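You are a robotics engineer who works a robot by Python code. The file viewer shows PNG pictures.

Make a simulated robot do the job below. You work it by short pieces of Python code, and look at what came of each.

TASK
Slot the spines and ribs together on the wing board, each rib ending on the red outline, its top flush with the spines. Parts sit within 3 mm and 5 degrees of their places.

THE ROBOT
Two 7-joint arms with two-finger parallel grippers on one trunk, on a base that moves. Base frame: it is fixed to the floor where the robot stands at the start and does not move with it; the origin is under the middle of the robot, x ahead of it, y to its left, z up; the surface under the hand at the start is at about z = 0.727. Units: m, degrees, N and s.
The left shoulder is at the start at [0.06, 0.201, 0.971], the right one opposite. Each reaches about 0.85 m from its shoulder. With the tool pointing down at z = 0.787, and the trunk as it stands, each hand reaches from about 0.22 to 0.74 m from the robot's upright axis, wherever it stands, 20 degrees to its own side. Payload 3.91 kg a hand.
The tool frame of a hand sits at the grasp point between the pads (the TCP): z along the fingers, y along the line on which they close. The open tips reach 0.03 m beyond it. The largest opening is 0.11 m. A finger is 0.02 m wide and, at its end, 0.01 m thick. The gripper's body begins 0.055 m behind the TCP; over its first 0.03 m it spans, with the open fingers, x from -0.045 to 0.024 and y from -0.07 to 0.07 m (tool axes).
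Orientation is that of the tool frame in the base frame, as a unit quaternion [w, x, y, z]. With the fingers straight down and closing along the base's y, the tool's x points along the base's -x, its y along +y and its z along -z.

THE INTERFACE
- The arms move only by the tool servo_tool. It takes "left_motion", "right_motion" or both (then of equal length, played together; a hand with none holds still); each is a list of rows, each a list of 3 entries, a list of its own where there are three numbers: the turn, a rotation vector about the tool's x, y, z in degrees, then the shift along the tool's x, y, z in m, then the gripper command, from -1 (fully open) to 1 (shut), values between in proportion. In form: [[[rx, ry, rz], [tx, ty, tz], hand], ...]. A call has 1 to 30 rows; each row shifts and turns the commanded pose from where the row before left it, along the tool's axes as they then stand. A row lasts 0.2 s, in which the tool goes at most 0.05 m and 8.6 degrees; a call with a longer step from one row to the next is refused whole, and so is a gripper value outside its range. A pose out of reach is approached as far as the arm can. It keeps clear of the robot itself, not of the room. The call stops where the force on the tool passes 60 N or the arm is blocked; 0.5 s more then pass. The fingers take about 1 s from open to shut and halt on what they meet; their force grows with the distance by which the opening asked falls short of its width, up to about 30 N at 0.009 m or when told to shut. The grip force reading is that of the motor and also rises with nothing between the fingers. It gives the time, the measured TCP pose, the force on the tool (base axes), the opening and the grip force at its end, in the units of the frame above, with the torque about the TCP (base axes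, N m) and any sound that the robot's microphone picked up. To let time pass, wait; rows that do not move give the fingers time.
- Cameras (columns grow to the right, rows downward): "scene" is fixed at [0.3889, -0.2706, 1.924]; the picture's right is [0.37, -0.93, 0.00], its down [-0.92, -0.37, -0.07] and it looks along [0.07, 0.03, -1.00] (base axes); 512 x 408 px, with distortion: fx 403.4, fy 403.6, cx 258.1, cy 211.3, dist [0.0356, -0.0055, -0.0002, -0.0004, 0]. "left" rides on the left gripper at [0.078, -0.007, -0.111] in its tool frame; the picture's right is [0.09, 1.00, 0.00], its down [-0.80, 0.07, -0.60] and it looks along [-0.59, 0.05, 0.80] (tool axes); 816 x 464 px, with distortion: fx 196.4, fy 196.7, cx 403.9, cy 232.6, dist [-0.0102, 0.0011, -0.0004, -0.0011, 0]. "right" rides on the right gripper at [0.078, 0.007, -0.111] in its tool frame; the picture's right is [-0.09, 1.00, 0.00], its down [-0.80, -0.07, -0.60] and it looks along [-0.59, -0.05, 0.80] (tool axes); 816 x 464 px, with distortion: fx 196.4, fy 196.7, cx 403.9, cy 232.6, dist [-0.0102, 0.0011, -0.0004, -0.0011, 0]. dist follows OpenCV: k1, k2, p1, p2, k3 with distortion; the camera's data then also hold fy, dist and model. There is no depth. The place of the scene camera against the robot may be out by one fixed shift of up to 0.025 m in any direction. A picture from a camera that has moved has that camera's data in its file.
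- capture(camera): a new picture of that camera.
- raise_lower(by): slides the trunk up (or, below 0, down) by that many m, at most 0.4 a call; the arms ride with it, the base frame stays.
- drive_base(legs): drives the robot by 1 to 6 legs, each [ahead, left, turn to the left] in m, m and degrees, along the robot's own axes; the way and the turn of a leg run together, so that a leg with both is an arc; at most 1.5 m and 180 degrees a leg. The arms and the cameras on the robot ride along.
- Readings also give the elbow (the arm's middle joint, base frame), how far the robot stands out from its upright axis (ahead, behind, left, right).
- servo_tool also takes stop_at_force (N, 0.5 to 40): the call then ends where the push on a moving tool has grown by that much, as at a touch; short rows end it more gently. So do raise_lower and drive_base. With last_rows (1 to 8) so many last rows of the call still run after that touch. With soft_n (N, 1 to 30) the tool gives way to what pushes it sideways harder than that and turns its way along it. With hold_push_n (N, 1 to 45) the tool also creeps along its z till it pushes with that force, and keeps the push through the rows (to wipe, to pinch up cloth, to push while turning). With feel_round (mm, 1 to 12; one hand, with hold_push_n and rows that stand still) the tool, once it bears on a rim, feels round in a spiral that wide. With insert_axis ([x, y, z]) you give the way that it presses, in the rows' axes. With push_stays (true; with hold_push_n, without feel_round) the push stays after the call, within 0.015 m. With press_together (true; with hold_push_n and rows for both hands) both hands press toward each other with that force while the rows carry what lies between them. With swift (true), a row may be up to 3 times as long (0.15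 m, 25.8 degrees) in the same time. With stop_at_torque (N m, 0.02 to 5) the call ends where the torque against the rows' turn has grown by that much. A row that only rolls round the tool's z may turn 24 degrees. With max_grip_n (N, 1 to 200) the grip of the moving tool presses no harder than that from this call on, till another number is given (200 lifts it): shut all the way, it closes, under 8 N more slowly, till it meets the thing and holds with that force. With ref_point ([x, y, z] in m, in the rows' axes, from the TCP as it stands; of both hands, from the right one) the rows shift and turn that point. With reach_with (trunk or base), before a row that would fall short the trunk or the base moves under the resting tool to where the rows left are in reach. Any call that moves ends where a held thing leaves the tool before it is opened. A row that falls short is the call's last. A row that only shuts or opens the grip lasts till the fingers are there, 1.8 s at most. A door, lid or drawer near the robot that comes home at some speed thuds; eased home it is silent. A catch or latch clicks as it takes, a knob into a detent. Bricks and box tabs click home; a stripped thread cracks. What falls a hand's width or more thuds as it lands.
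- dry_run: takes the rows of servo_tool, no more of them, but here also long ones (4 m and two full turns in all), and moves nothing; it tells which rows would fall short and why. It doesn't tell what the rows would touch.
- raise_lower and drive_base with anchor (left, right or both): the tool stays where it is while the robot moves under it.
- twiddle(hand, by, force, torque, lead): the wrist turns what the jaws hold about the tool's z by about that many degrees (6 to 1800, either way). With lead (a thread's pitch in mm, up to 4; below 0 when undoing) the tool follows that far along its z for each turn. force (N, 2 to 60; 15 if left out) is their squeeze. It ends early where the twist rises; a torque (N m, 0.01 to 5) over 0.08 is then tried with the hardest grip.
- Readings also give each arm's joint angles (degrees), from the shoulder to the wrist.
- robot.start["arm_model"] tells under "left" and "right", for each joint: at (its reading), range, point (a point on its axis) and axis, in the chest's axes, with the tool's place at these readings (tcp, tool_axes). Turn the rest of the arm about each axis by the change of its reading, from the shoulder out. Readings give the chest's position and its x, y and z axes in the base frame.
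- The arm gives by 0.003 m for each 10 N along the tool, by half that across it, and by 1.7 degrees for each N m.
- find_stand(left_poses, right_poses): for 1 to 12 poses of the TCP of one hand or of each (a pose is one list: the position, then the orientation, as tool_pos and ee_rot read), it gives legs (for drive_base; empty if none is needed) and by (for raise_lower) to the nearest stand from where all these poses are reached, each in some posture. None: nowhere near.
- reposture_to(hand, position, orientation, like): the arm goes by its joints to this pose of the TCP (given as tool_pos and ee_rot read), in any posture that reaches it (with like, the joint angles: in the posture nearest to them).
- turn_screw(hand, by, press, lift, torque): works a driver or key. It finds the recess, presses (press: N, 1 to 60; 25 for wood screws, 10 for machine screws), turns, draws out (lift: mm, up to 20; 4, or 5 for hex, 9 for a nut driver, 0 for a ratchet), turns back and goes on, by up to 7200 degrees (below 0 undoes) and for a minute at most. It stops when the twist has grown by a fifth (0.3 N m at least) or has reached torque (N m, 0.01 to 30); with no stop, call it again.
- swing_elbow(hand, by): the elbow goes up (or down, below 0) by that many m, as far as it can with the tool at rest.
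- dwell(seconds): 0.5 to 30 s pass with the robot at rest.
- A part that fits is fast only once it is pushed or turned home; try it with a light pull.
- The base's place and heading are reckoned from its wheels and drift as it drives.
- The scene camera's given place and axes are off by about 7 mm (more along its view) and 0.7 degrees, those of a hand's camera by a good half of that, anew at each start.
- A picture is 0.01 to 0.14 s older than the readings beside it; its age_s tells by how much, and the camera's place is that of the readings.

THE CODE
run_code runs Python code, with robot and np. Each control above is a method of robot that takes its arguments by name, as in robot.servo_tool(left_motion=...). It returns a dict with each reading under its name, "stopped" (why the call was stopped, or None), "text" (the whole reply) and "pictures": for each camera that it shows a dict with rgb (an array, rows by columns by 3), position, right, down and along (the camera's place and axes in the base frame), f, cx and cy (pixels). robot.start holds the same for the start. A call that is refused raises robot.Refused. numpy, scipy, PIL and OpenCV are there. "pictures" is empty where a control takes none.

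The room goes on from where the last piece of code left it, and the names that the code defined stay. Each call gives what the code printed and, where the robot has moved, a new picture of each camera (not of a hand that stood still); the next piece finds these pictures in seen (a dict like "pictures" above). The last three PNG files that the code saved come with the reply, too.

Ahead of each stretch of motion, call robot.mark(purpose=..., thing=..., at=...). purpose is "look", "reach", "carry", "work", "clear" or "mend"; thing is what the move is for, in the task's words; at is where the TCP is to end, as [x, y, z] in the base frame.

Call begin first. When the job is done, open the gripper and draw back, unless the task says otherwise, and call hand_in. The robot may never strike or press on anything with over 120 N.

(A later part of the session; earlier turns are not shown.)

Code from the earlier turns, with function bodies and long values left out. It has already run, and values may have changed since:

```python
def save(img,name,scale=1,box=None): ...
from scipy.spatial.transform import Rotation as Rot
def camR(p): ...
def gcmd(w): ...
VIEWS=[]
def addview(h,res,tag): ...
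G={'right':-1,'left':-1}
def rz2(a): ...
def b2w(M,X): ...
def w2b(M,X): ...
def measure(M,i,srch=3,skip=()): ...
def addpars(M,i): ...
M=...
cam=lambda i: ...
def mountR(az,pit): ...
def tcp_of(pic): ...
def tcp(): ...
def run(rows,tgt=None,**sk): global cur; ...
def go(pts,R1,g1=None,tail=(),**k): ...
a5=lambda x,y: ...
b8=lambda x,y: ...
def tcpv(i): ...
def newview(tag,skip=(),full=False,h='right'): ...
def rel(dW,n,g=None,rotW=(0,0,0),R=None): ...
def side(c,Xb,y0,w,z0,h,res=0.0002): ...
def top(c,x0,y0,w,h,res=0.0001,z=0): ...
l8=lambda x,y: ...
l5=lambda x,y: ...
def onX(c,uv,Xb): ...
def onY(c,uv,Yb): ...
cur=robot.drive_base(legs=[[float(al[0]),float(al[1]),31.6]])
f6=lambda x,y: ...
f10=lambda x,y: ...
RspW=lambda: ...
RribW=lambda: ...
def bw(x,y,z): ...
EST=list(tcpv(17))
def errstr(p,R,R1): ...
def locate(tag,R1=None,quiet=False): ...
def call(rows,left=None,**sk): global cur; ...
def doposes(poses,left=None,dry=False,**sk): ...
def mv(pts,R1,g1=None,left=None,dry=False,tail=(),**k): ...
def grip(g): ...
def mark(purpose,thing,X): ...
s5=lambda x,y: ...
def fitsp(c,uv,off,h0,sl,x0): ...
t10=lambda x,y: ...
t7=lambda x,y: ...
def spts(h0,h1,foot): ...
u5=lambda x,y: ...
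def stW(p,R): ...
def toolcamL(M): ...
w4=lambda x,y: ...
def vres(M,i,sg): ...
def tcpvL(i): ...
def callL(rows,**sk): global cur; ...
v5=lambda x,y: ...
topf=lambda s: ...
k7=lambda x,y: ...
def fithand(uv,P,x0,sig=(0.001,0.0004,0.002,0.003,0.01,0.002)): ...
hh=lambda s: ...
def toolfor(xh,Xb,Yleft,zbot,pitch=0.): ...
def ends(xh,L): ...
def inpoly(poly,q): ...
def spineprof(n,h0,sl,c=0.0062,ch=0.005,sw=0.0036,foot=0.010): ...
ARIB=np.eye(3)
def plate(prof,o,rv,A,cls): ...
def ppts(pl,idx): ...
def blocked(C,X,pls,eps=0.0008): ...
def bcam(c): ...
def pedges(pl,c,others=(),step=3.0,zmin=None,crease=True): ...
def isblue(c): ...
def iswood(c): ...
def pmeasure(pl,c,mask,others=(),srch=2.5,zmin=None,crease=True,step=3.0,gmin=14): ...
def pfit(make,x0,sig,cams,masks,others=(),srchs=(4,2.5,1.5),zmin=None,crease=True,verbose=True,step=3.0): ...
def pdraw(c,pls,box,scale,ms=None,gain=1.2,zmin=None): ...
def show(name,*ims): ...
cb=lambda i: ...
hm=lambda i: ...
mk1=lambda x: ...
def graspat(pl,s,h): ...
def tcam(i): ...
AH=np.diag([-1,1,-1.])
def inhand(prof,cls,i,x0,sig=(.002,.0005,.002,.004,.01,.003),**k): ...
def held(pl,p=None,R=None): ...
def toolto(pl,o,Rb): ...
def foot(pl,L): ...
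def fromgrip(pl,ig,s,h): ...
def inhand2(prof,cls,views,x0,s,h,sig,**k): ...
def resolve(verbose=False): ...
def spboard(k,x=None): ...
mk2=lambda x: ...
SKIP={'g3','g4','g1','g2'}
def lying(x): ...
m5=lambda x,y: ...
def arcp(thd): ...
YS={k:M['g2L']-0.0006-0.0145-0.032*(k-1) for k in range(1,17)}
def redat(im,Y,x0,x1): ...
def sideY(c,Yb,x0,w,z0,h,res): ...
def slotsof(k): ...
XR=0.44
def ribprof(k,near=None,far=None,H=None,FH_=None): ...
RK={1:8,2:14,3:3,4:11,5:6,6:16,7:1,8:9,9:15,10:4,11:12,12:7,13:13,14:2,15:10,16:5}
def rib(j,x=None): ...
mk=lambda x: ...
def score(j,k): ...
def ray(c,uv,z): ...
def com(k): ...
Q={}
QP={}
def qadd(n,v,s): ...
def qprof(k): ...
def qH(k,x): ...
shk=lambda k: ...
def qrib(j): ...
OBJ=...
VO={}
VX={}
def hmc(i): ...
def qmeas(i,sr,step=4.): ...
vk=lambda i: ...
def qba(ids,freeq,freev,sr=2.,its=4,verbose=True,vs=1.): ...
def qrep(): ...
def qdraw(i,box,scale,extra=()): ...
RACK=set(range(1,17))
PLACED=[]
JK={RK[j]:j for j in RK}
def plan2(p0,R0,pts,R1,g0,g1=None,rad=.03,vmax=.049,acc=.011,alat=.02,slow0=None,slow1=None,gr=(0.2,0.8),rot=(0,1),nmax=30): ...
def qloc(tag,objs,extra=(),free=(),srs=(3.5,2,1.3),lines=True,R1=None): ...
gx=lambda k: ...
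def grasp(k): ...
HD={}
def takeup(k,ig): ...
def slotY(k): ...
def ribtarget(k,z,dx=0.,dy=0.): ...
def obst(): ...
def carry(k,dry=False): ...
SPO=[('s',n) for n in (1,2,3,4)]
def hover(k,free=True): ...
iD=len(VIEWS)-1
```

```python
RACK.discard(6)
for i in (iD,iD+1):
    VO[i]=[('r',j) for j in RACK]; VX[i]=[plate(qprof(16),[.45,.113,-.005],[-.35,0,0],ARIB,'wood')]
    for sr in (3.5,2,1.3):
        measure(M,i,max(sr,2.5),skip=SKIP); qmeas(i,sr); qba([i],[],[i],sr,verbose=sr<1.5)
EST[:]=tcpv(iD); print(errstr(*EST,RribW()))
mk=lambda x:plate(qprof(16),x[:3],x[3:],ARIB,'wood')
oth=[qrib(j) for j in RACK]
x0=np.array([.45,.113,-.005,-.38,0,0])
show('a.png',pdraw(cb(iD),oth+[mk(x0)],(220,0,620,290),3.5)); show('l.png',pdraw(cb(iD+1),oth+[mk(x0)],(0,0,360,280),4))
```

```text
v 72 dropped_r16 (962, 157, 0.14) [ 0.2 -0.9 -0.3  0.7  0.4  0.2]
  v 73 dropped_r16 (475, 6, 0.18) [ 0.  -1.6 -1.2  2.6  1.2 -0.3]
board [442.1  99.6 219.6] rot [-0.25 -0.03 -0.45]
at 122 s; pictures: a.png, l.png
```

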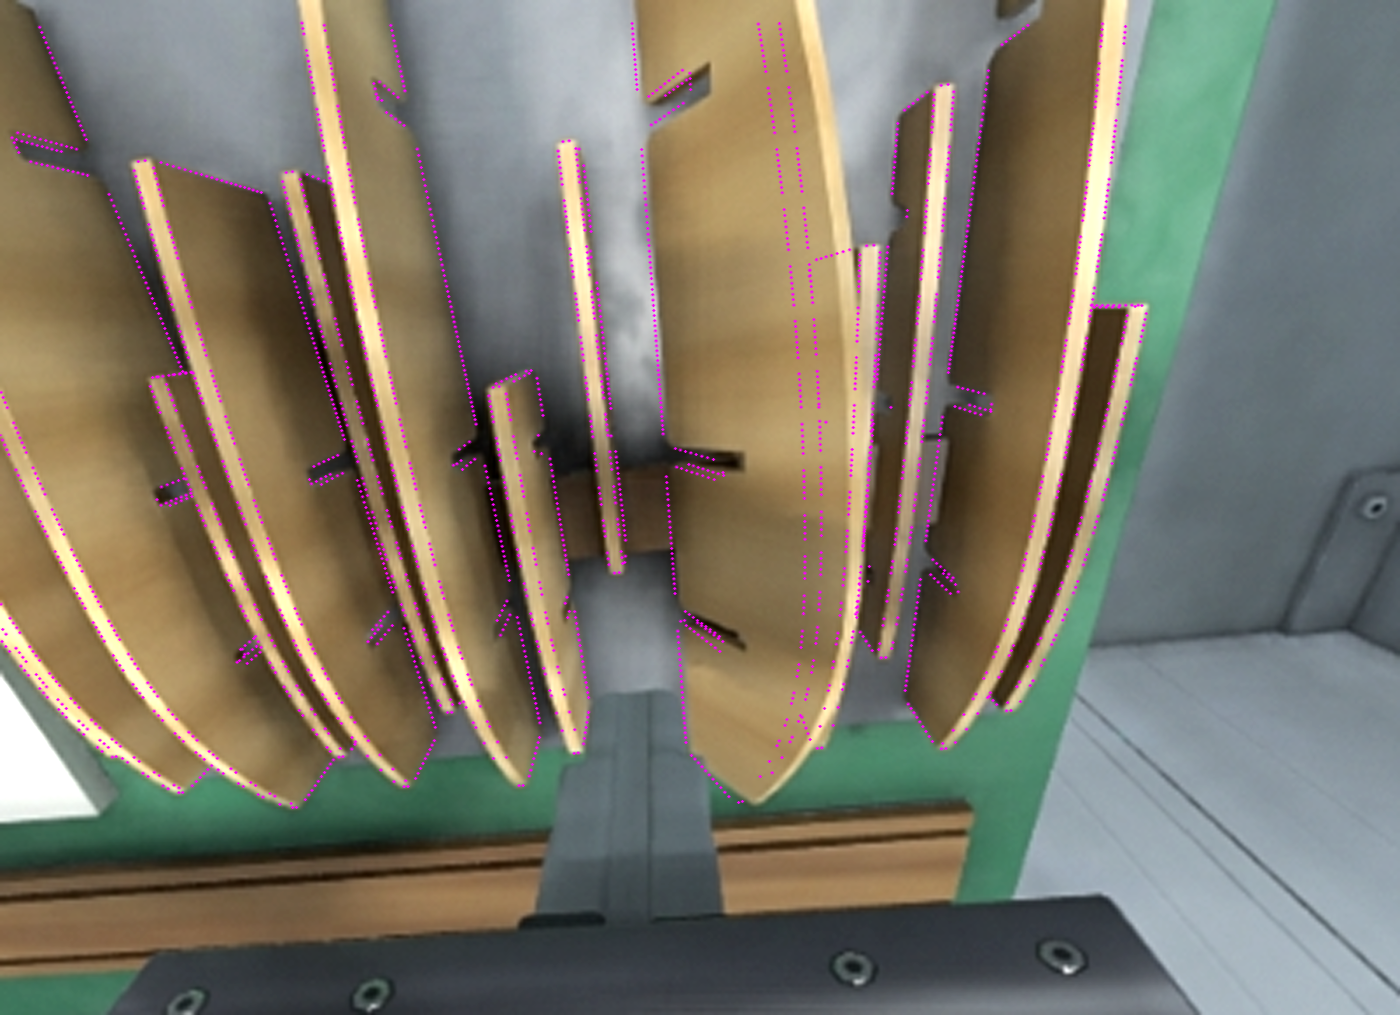

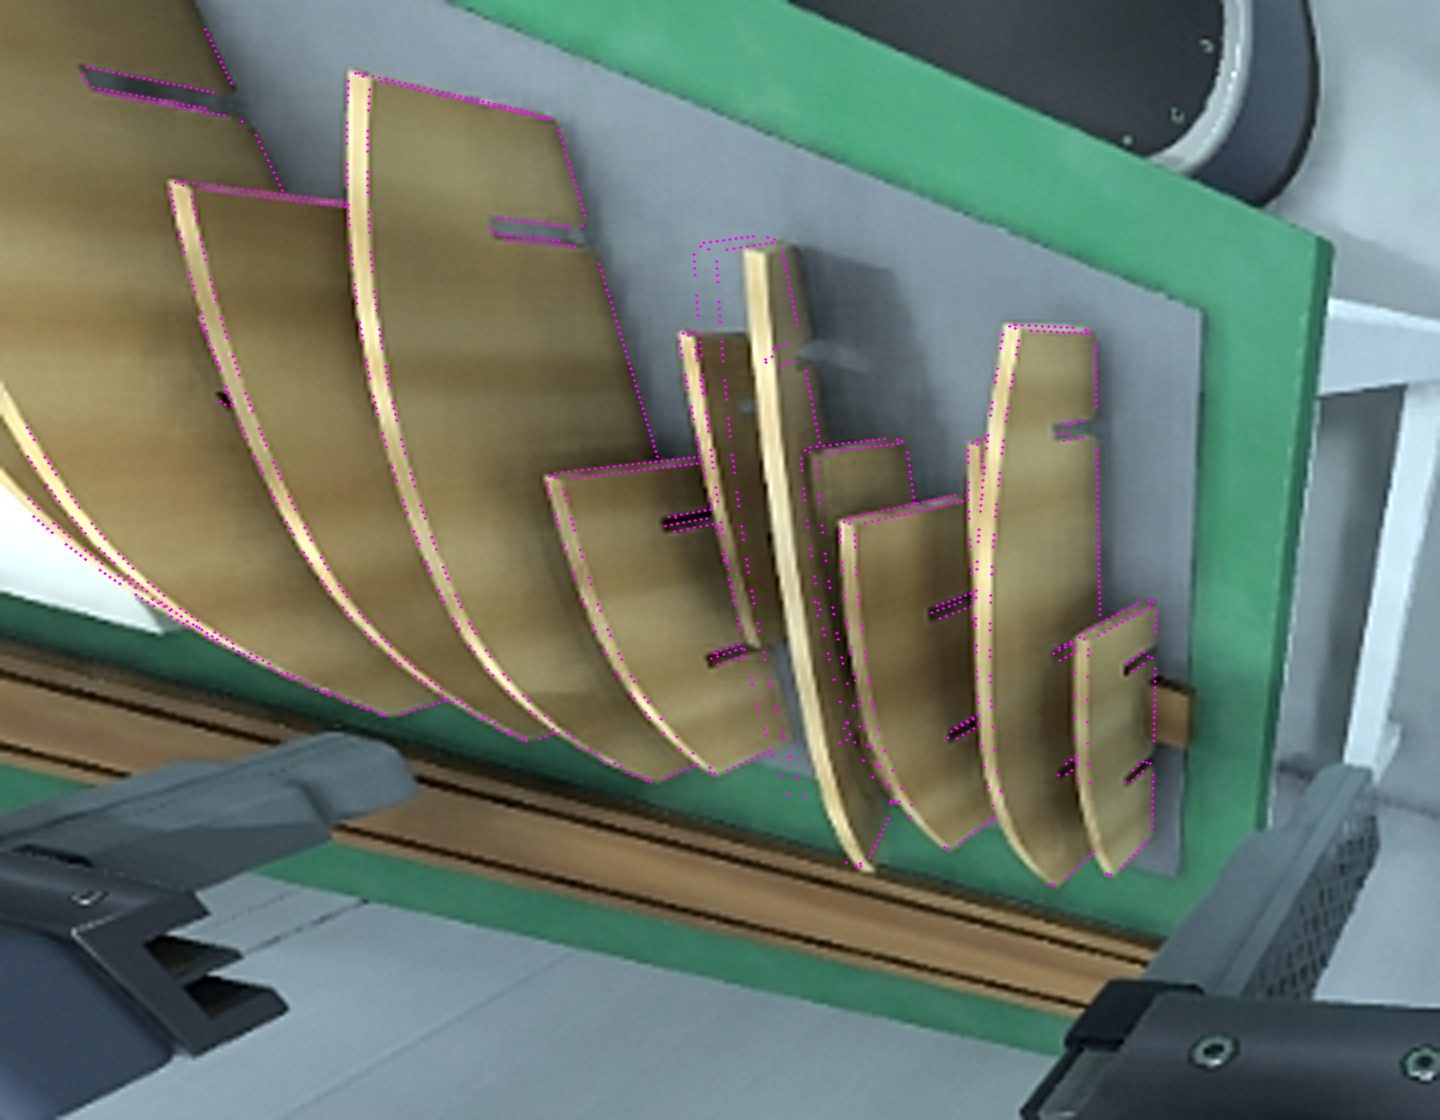

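```python
x=np.array([.451,.114,-.002,-.53,0,0])
x,sd_,ms=pfit(mk,x,[.01,.01,.01,.1,.05,.05],[cb(iD),cb(iD+1)],[hmc(iD),hmc(iD+1)],oth,srchs=(6,4,2.5,1.5,1.2))
XF=x; pl=mk(x)
show('a.png',pdraw(cb(iD),oth+[pl],(330,0,560,260),4),pdraw(cb(iD+1),oth+[pl],(130,40,300,240),5))
for s_ in(-.18,-.02,.11): print((pl['o']+pl['R']@[s_,0,0]).round(4),(pl['o']+pl['R']@[s_,0,qH(16,XR+s_)]).round(4))
print([(j,round(qrib(j)['o'][1],4),round(Q['rkZ']+qH(RK[j],.435),4)) for j in (3,4,5,7,8,9)])
```

```text
fit [ 450.5  114.6   -2.4 -506.7  -50.1  -10.9] sd [0.1 0.1 0.1 1.  1.4 0.6] n [216, 92] mad px 0.15
[ 0.2707  0.1142 -0.0115] [0.2677 0.1464 0.0464]
[ 0.4305  0.1146 -0.0034] [0.4253 0.1699 0.0962]
[0.5603 0.1148 0.0032] [0.5575 0.1456 0.0586]
[(3, np.float64(0.2057), 0.0327), (4, np.float64(0.1757), 0.0729), (5, np.float64(0.1455), 0.0479), (7, np.float64(0.0853), 0.0228), (8, np.float64(0.0553), 0.0629), (9, np.float64(0.0252), 0.0879)]
at 122 s; pictures: a.png
```

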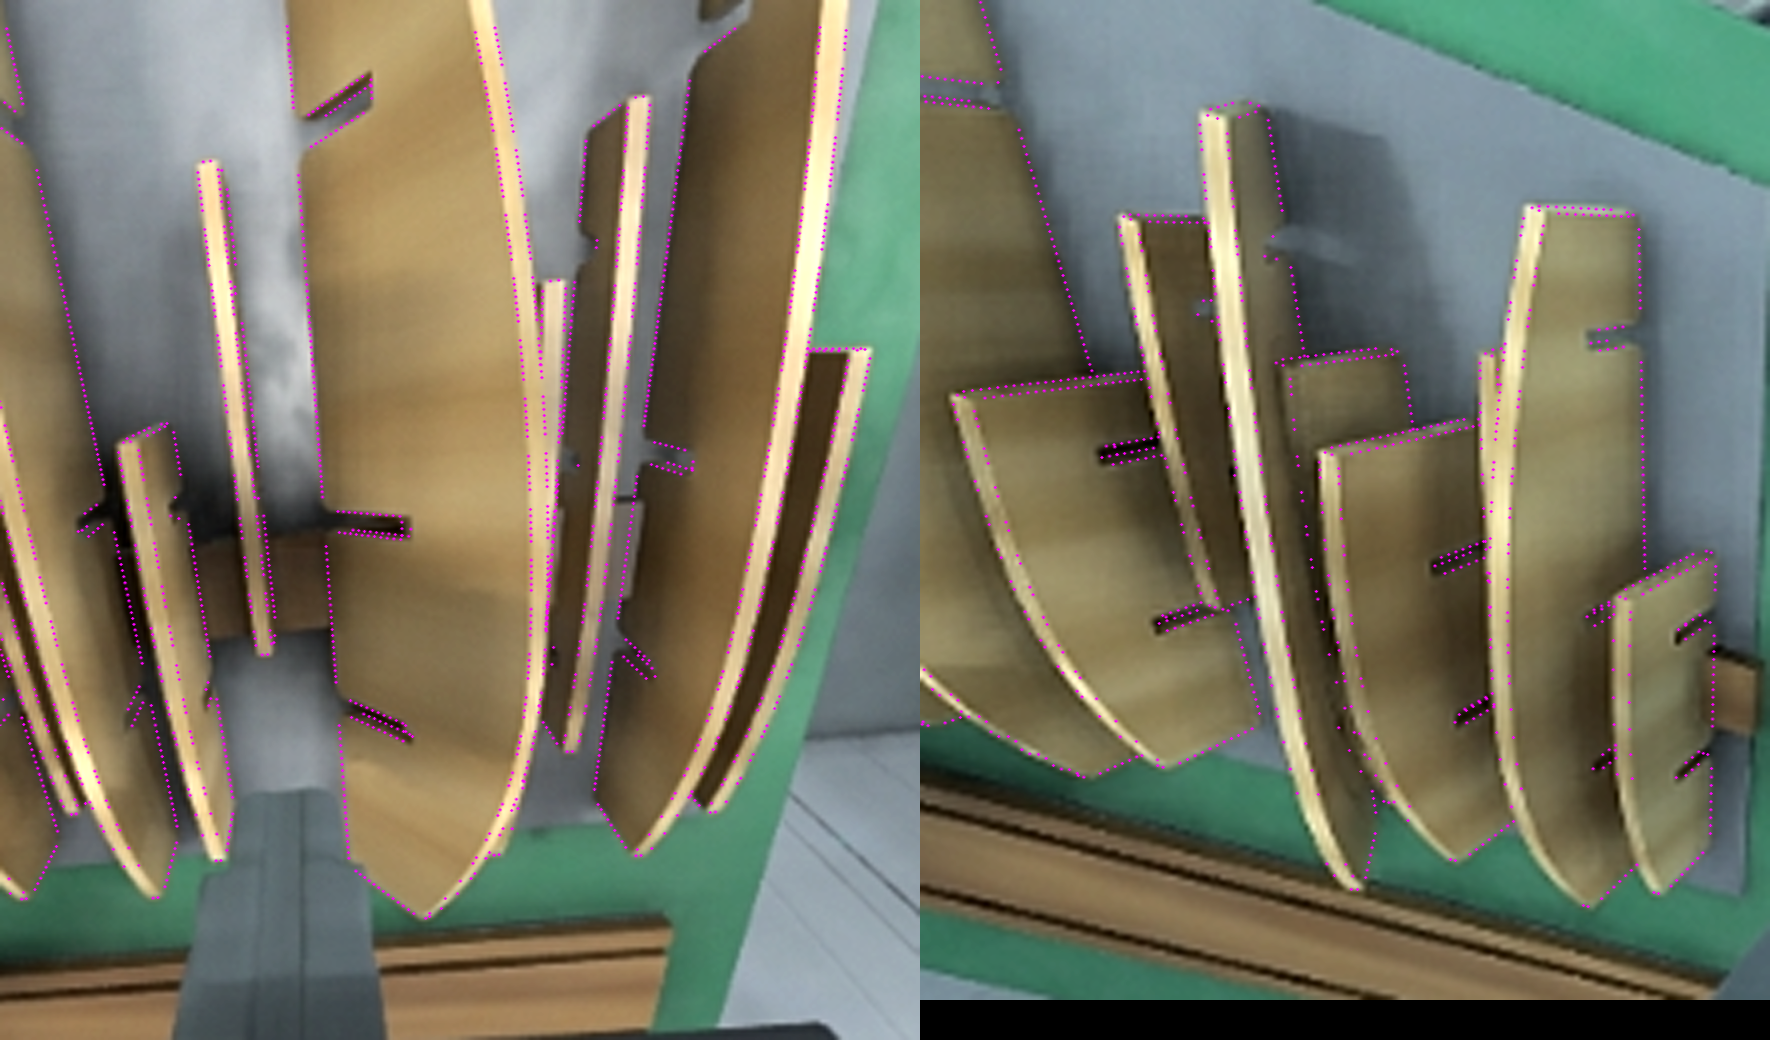

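```python
tgt=bw(.4365,.165,.114)
mark('mend','rib 16',tgt)
ps=plan2(EST[0],EST[1],[bw(.4365,.165,.16),tgt],RribW(),1.,gcmd(.028),rad=.03,vmax=.025,slow1=(.025,.012),gr=(0,.1),rot=(0,.6))
doposes(ps)
i=qloc('straddle_r16',[('r',j) for j in RACK],extra=[mk(XF)])
x,sd_,ms=pfit(mk,XF,[.003,.003,.003,.03,.02,.02],[cb(i)],[hmc(i)],oth,srchs=(4,2.5,1.5))
show('a.png',qdraw(i,(200,0,616,280),3.5,[mk(x)]))
```

```text
t 123.9 rows 8 F [-0.2 -0.1 -0.2] T [ 0.04 -0.05 -0.02] w 0.028 gf 0.0 j [-39  71  -6  67 -12  55  67] chest 1.049
  v 75 straddle_r16 (1006, 35, 0.17) [ 0.5 -0.8  0.6  1.1 -0.8  0.1]
    board [436.1 164.2 114.7] rot [ 0.35 -0.17 -0.05] vs reckoned [-0.4 -0.8  0.7] sd [0.4 0.3 0.2 0.1 0.1 0.1]
fit [ 450.7  114.9   -2.2 -505.3  -56.3  -10.4] sd [0.1 0.2 0.6 1.2 5.3 0.7] n [219] mad px 0.13
at 124 s; pictures: scene, right, a.png
```

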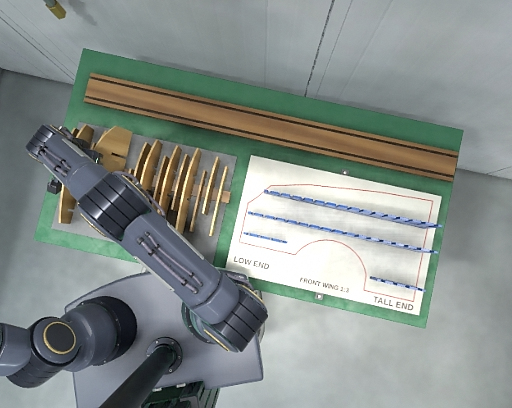

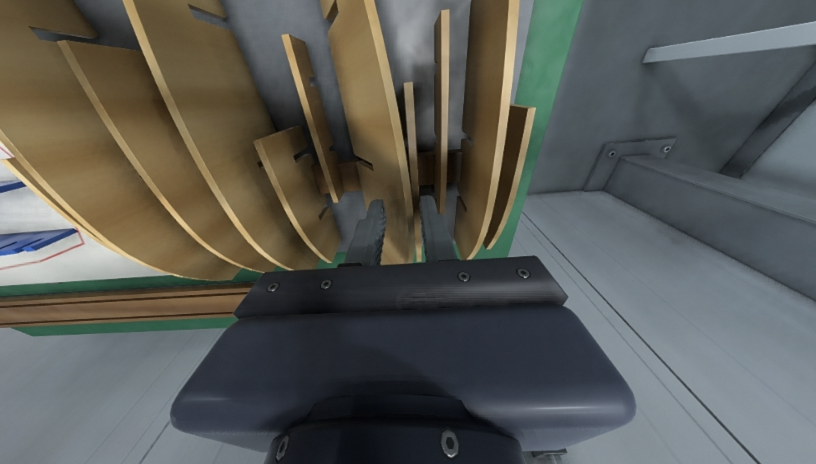

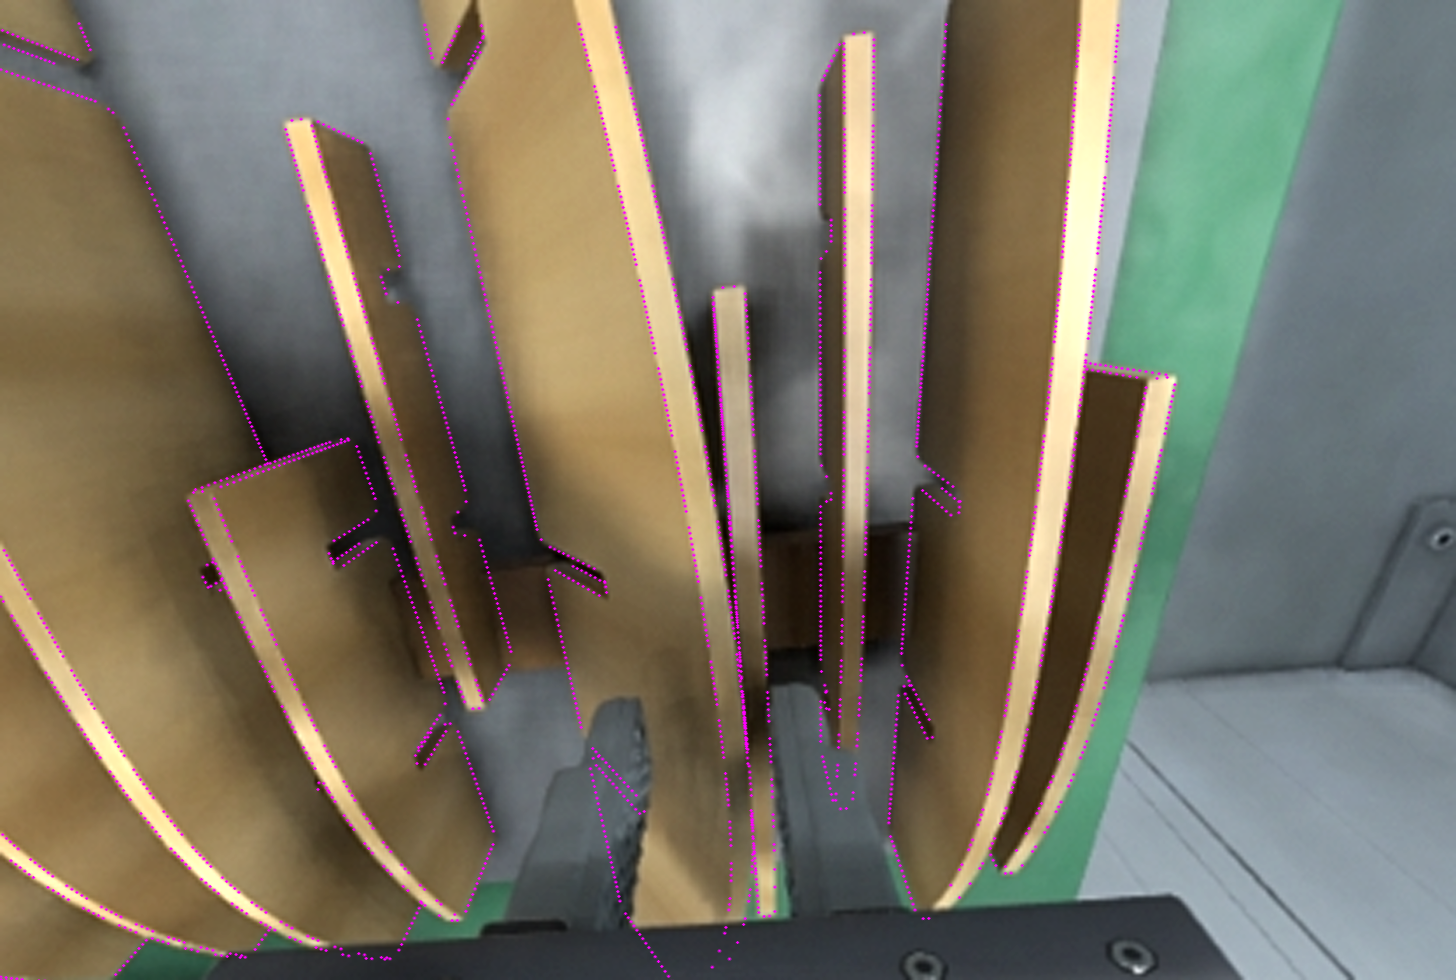

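```python
tgt=bw(.4365,.1154,.098)
mark('mend','rib 16',tgt)
ps=plan2(EST[0],EST[1],[bw(.4365,.130,.115),tgt],RribW(),G['right'],gcmd(.009),rad=.012,vmax=.007,gr=(.45,1),rot=(0,.6))
doposes(ps+[ps[-1]],stop_at_force=8)
i=qloc('upright_r16',[('r',j) for j in RACK],extra=[mk(np.array([.4505,.1154,-.01,0,0,0]))])
addview('left',cur,'upright_r16'); il=len(VIEWS)-1; addpars(M,il); VO[il]=[('r',j) for j in RACK]; VX[il]=VX[i]
for sr in (3,2,1.3): qmeas(il,sr); qba([il],[],[il],sr,verbose=sr<1.5)
for z in(-.0165,-.003):
    x,sd_,ms=pfit(mk,[.4505,.1154,z,0,0,0],[.004,.003,.008,.05,.04,.02],[cb(i),cb(il)],[hmc(i),hmc(il)],oth,srchs=(5,3,2,1.3))
    if z<-.01: xa=x
show('a.png',qdraw(i,(300,0,516,280),3.5,[mk(xa)]),qdraw(il,(110,40,300,240),5,[mk(xa)]))
```

```text
t 126.5 rows 10 F [-0.5  0.2  0.2] T [ 0.02 -0.02  0.02] w 0.0082 gf 0.0 j [-37  67  -7  78 -13  47  66] chest 1.0489
  v 76 upright_r16 (1234, 44, 0.18) [ 1.2 -0.3  0.1  0.2 -1.2 -0.9]
    board [436.7 115.2  97.5] rot [0.06 0.21 0.  ] vs reckoned [ 0.2 -0.2 -0.5] sd [0.4 0.2 0.2 0.  0.1 0. ]
  v 77 upright_r16 (370, 0, 0.16) [-0.1 -0.6  0.7  2.7  0.5 -0.6]
fit [447.6 115.3 -17.    0.1   1.3   2.6] sd [0.1 0.1 0.2 0.6 1.9 0.8] n [177, 113] mad px 0.18
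fit [449.7 115.6  -8.9  -2.  -53.3   4.8] sd [0.2 0.1 0.4 0.6 3.4 0.9] n [180, 76] mad px 0.46
at 126 s; pictures: scene, right, a.png
```

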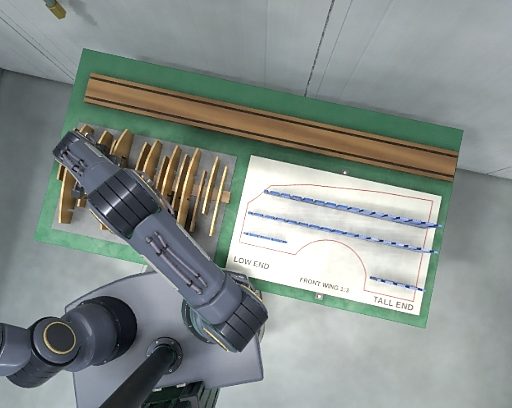

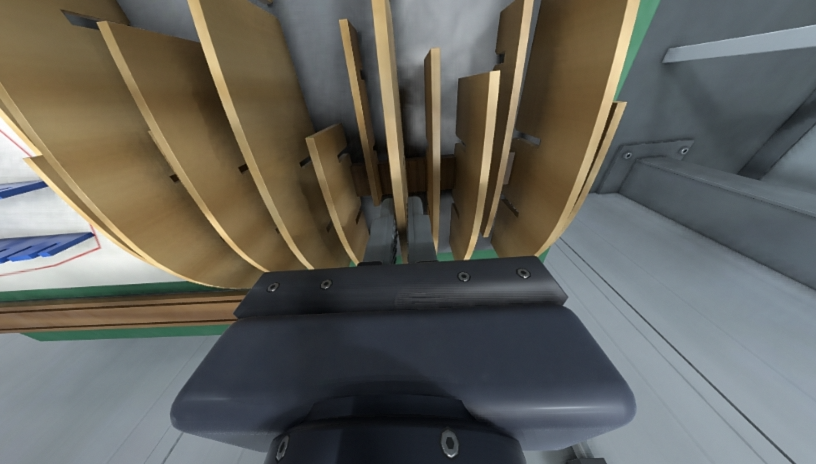

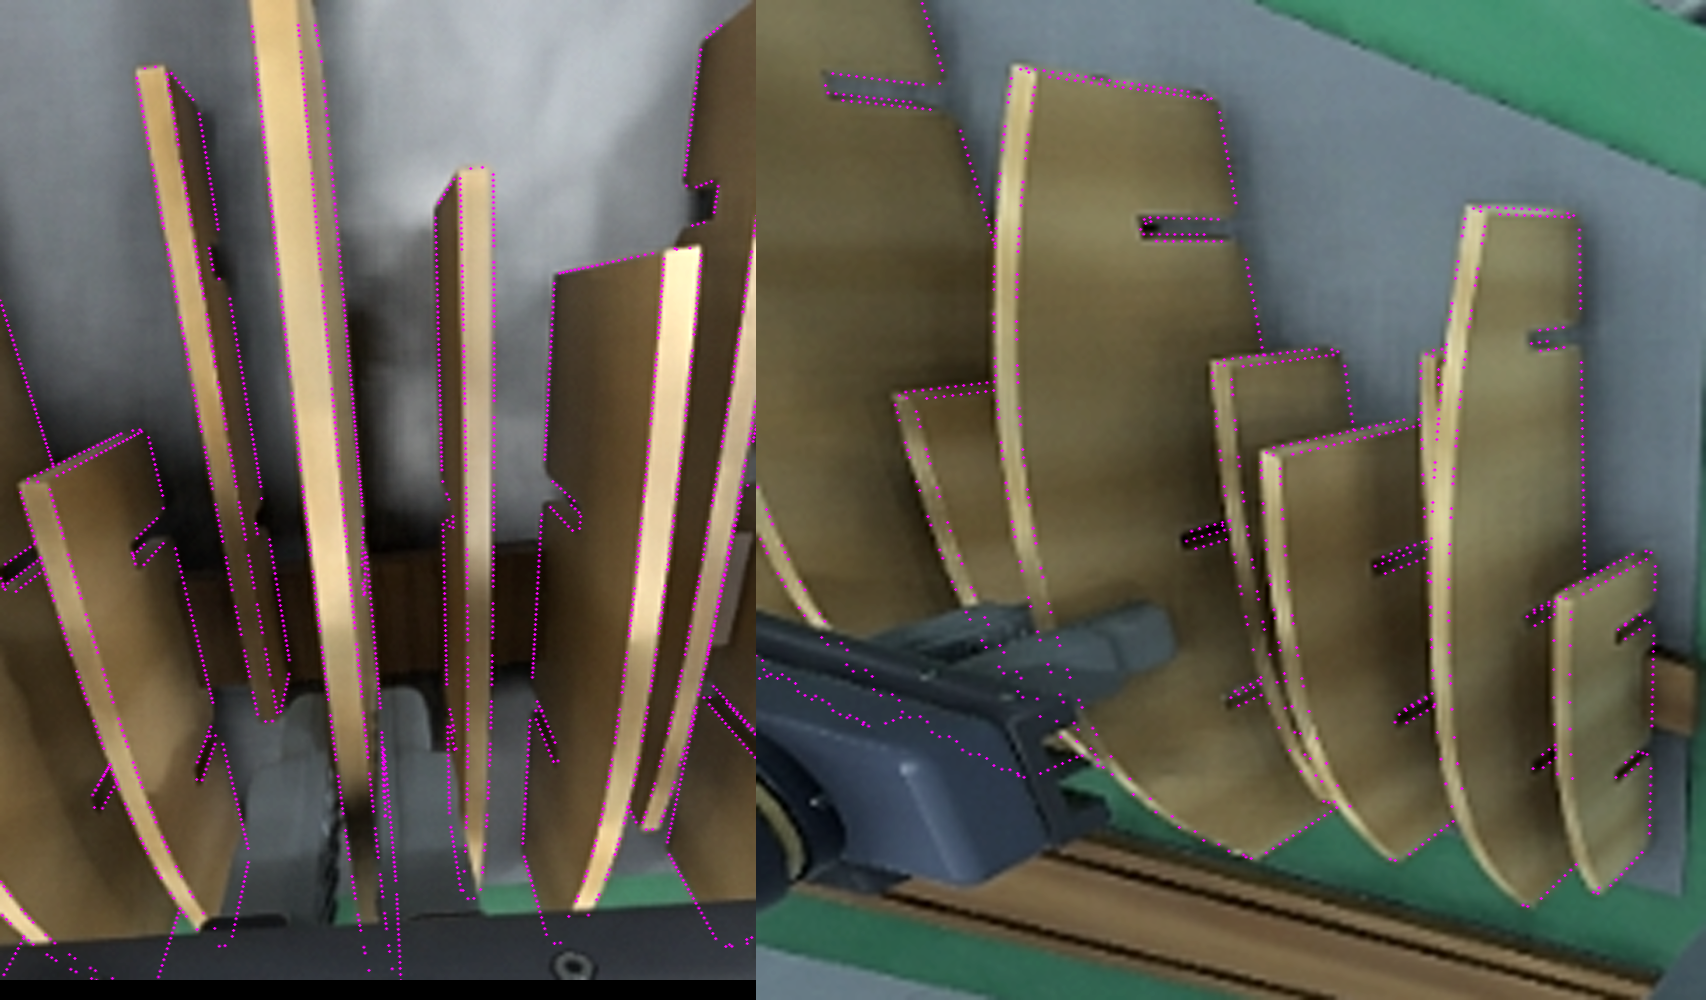

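```python
mark('reach','rib 16',EST[0])
grip(1.)
i=qloc('grip_r16b',[('r',j) for j in RACK],extra=[mk(xa)])
addview('left',cur,'grip_r16b'); il=len(VIEWS)-1; addpars(M,il); VO[il]=[('r',j) for j in RACK]; VX[il]=VX[i]
for sr in (3,2,1.3): qmeas(il,sr); qba([il],[],[il],sr,verbose=sr<1.5)
x,sd_,ms=pfit(mk,[.4476,.1154,Q['rkZ'],0,0,0],[.002,.001,.0003,.01,.001,.01],[cb(i),cb(il)],[hmc(i),hmc(il)],oth,srchs=(2,1.3))
Q['x6']=x[0]-XR-Q['rkX']; QP['x6']=(Q['x6'],.0003)
takeup(16,i); Q['x6']=0.;QP['x6']=(0.,.0003)
carry(16)
if not cur['stopped']:
    i=hover(16); show('a.png',qdraw(i,(100,0,716,300),2.5,[held(HD['pl'])]))
```

```text
t 127.0 rows 1 F [ 0.3 -0.1 -0.1] T [ 0.03  0.04 -0.01] w 0.0057 gf 29.5 j [-37  67  -7  78 -13  47  66] chest 1.0489
  v 78 grip_r16b (1251, 45, 0.18) [ 1.1 -0.1  0.1  0.1 -1.1 -0.9]
    board [436.5 115.1  97.7] rot [0.02 0.23 0.03] vs reckoned [-0.2 -0.1  0.2] sd [0.4 0.2 0.2 0.  0.1 0. ]
  v 79 grip_r16b (380, 0, 0.17) [-0.2 -0.5  0.7  2.7  0.6 -0.6]
fit [447.5 115.1 -16.8   1.8  -0.    1.7] sd [0.1 0.1 0.1 0.5 0.9 0.7] n [177, 122] mad px 0.18
   in hand [ 3.   0.4 15.   1.1 -4.1  1.5]
   rows 27 least clearance 6.5 mm
t 133.5 rows 27 F [-0.1  0.2 -1.4] T [-0.04 -0.01 -0.02] w 0.0057 gf 29.8 j [ 59  29 -37  67  18  69 -70] chest 1.05
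  v 80 hover_k16 (806, 196, 0.29) [-1.4  0.5  1.6 -0.5 -0.4 -0.8]
    board [ 430.5 -770.7  235.1] rot [ 0.09  0.17 -0.01] vs reckoned [ 1.5 -0.2  0. ] sd [0.6 0.3 0.3 0.1 0.2 0.2]
   spines {'sy1': 0.0, 'sy2': -0.8, 'sy3': 0.3, 'sy4': 0.3, 'sl1': -5.4, 'sl2': -7.2, 'sl3': -6.0, 'sl4': -4.1}
fit [ 3.   0.2 15.   4.1 -4.1  0.5] sd [0.1 0.1 0.1 1.5 0.5 1.1] n [103] mad px 0.40
fit [ 5.   0.  18.6  4.9 17.1  1.1] sd [ 3.8  0.1  1.6  1.5 17.3  1.6] n [106] mad px 0.40
   rib foot [[301.4, -770.6, 120.6], [406.5, -770.7, 120.7], [476.5, -770.7, 120.8]] slots [[299.8, -770.2], [404.9, -771.3], [474.8, -770.5]]
at 134 s; pictures: scene, right, a.png
```

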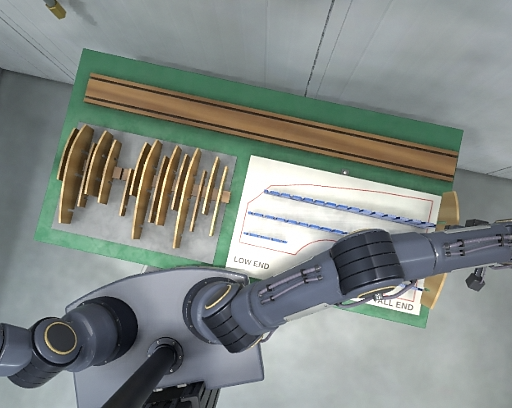

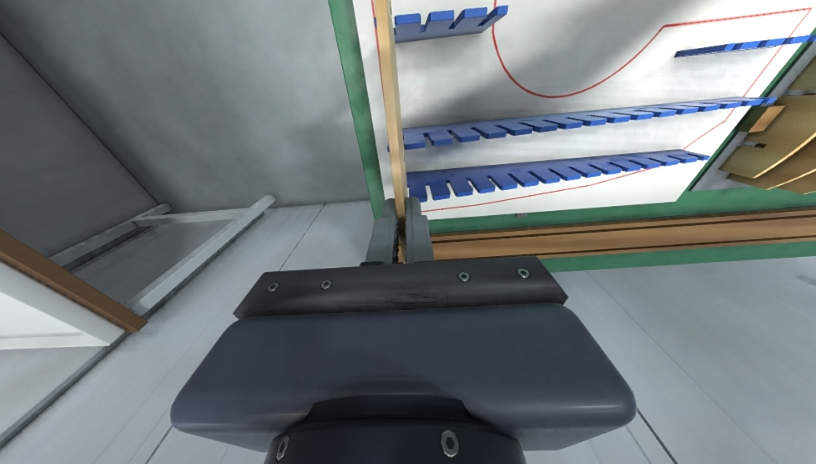

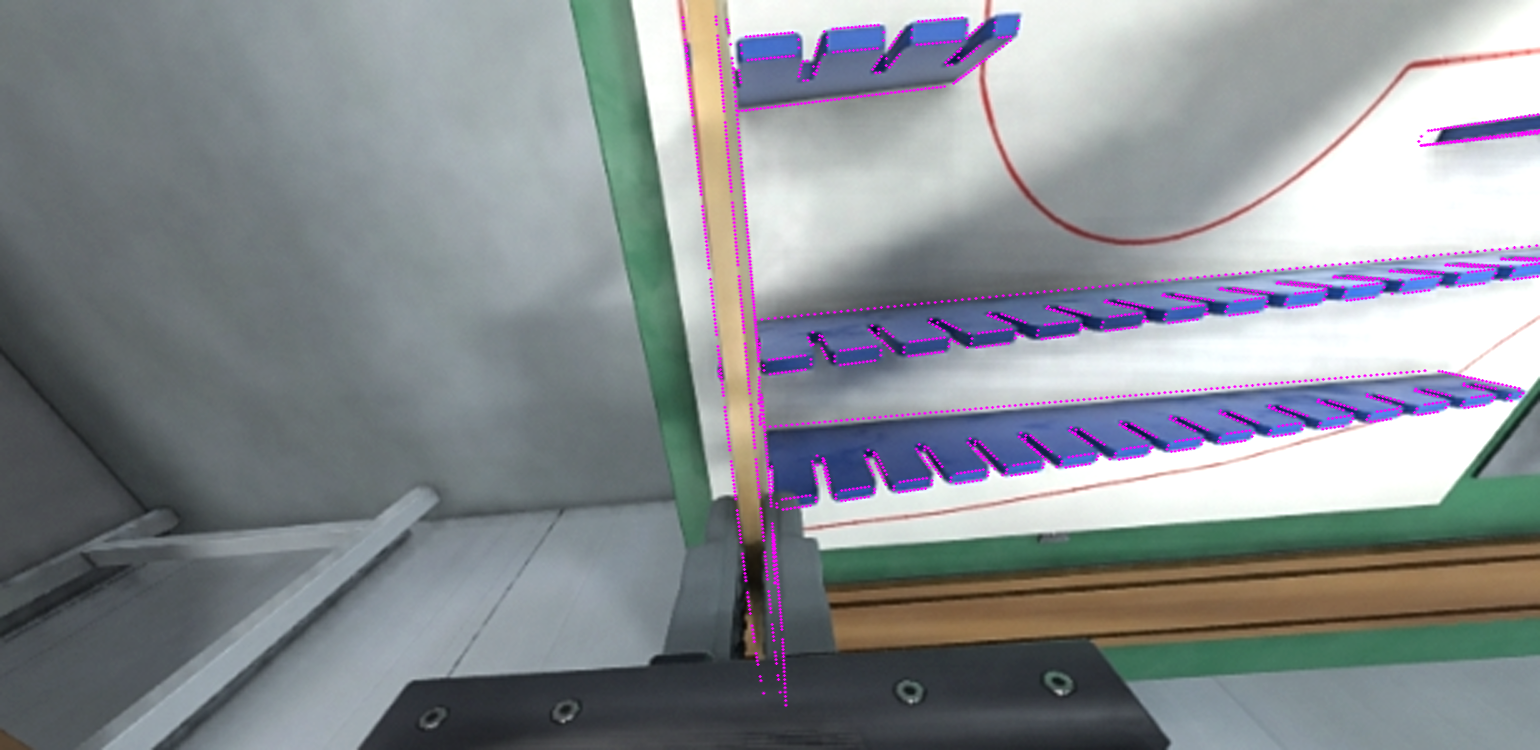

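```python
addview('scene',cur,'hover_k16'); VIEWS[-1]['stand']=0; isn=len(VIEWS)-1
q=held(HD['pl']); c=cb(isn)
show('a.png',pdraw(c,[q]+[OBJ[o][0]() for o in SPO],(390,175,480,330),7,zmin=0),pdraw(c,[],(390,175,480,330),7))
show('b.png',pdraw(cb(80),[q]+[OBJ[o][0]() for o in SPO],(360,0,560,220),6,zmin=0))
```

```text
at 134 s; pictures: a.png, b.png
```

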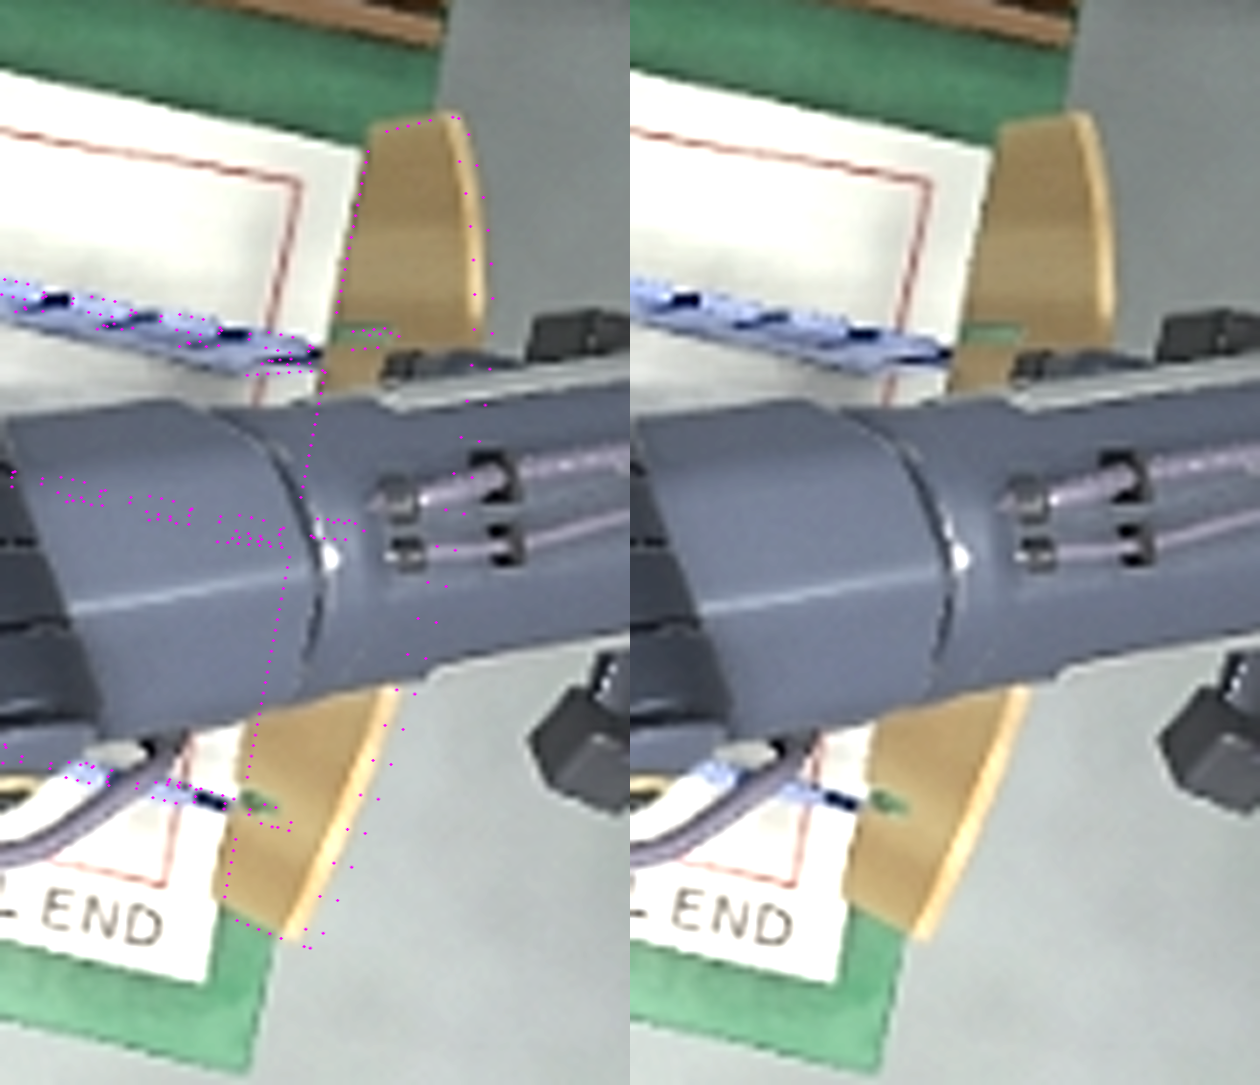

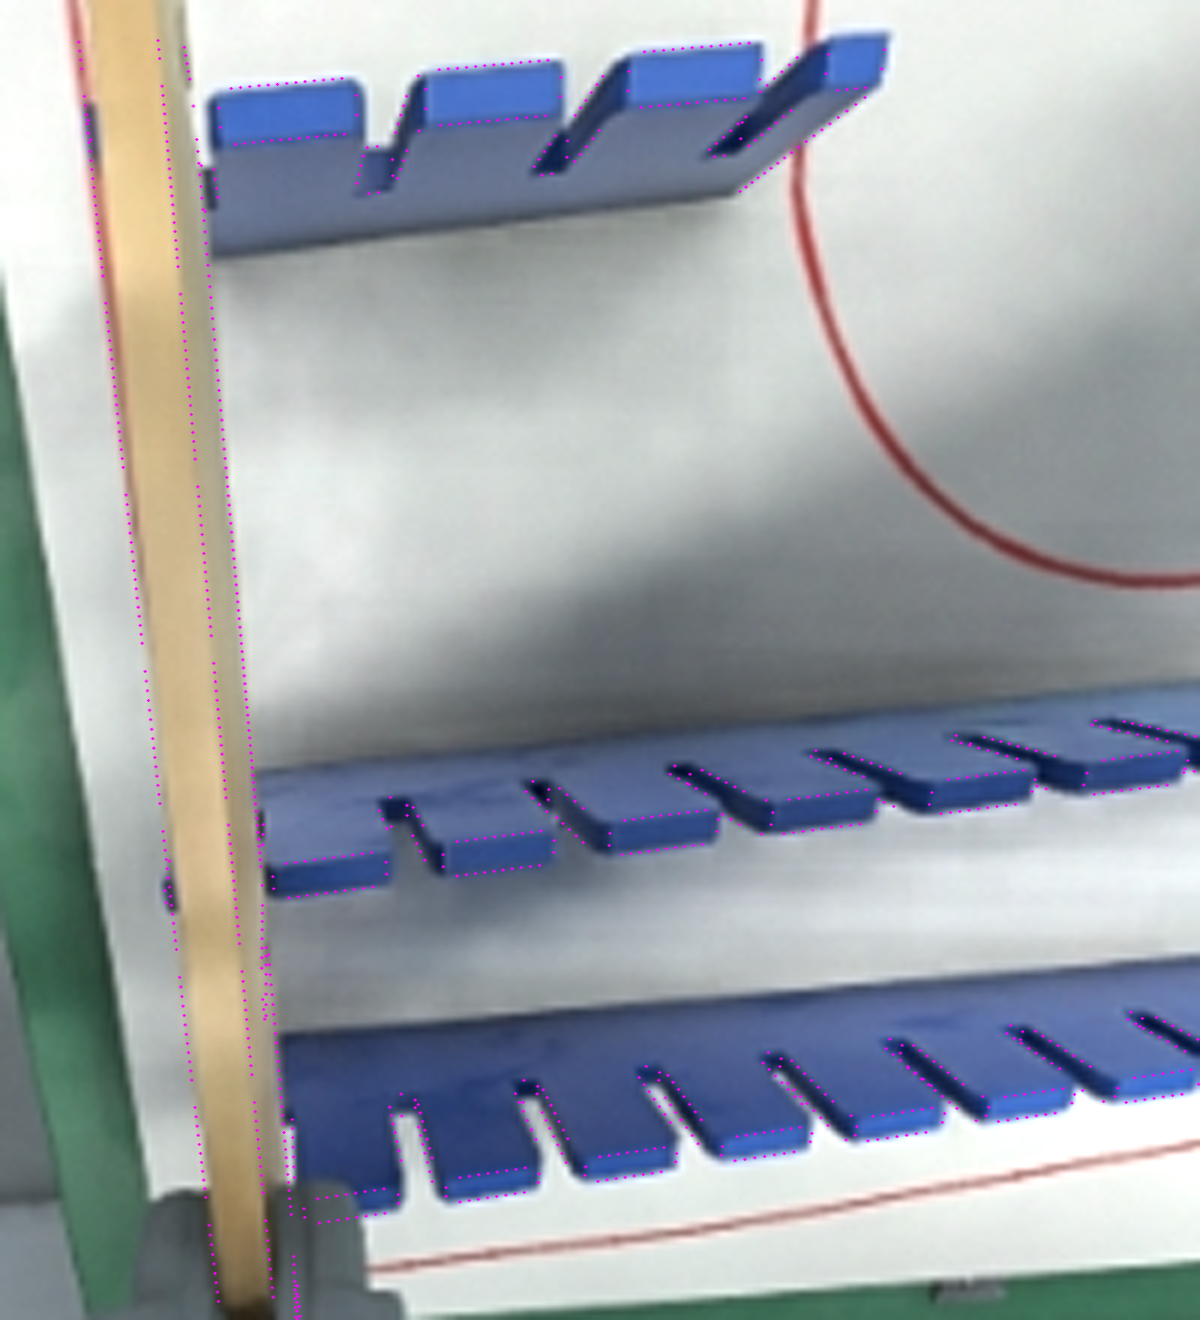

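```python
def scenemask(c,thr=12):
    a=c['rgb'].astype(int); return np.ones(a.shape[:2],np.uint8)
def tcam2(isn,p,R):
    c=dict(cam(isn)); A=camR(c)@R; c['position']=R.T@(c['position']-p); c['right'],c['down'],c['along']=A; return c
cs=tcam2(isn,*EST)
ms_=np.ones(cs['rgb'].shape[:2],np.uint8); ms_[224:280,:]=0
k=16; mkh=lambda x:plate(qprof(k),x[:3]-Rot.from_rotvec(x[3:]).as_matrix()@AH@[HD['s'],0,HD['h']],x[3:],AH,'wood')
x,sd_,ms=pfit(mkh,HD['x0']+[0,0,.004,0,.02,0],[.005,.0004,.006,.004,.04,.004],[tcam(80),cs],[hmc(80),ms_],srchs=(3,2,1.5,1.2))
x2,sd_,ms2=pfit(mkh,x,[.005,.0002,.006,.002,.04,.002],[cs],[ms_],srchs=(2,1.5,1.2))
x3,sd_,ms3=pfit(mkh,x,[.0003,.0004,.006,.004,.04,.004],[tcam(80)],[hmc(80)],srchs=(2,1.5,1.2))
x4,sd_,ms4=pfit(mkh,HD['x0'],[.0003,.0004,.006,.004,.04,.004],[tcam(78)],[hmc(78)],srchs=(2,1.5,1.2))
print(HD['x0']*1e3)
q=held(mkh(x)); print([((q['o']+q['R']@[x_-XR,0,0])*1e3).round(1).tolist() for x_,_ in slotY(k)])
show('a.png',pdraw(c,[q]+[OBJ[o][0]() for o in SPO],(410,180,480,320),8,zmin=0,ms=ms[1]),pdraw(tcam(80),[mkh(x)],(365,0,425,270),4),pdraw(tcam(78),[mkh(HD['x0'])],(365,0,425,270),4))
```

```text
fit [  2.7  -0.4  23.4   0.6 -39.    1. ] sd [0.6 0.1 0.5 1.4 5.2 1.2] n [109, 54] mad px 0.26
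fit [  2.9  -0.4  23.3   0.  -39.8   0.9] sd [0.6 0.2 0.6 1.8 6.2 1.9] n [54] mad px 0.14
fit [  2.7  -0.3  20.8   2.7 -37.1   1. ] sd [ 0.3  0.1  1.7  1.7 19.8  1.6] n [111] mad px 0.30
fit [  3.   -0.3  16.3  -2.5 -15.8  -1.9] sd [0.3 0.1 1.  0.7 9.  0.8] n [177] mad px 0.15
[ 2.9662  0.     14.9825  0.     -4.0769  0.    ]
[[305.2, -770.8, 107.8], [410.2, -770.9, 111.6], [480.1, -771.0, 114.1]]
at 134 s; pictures: a.png
```

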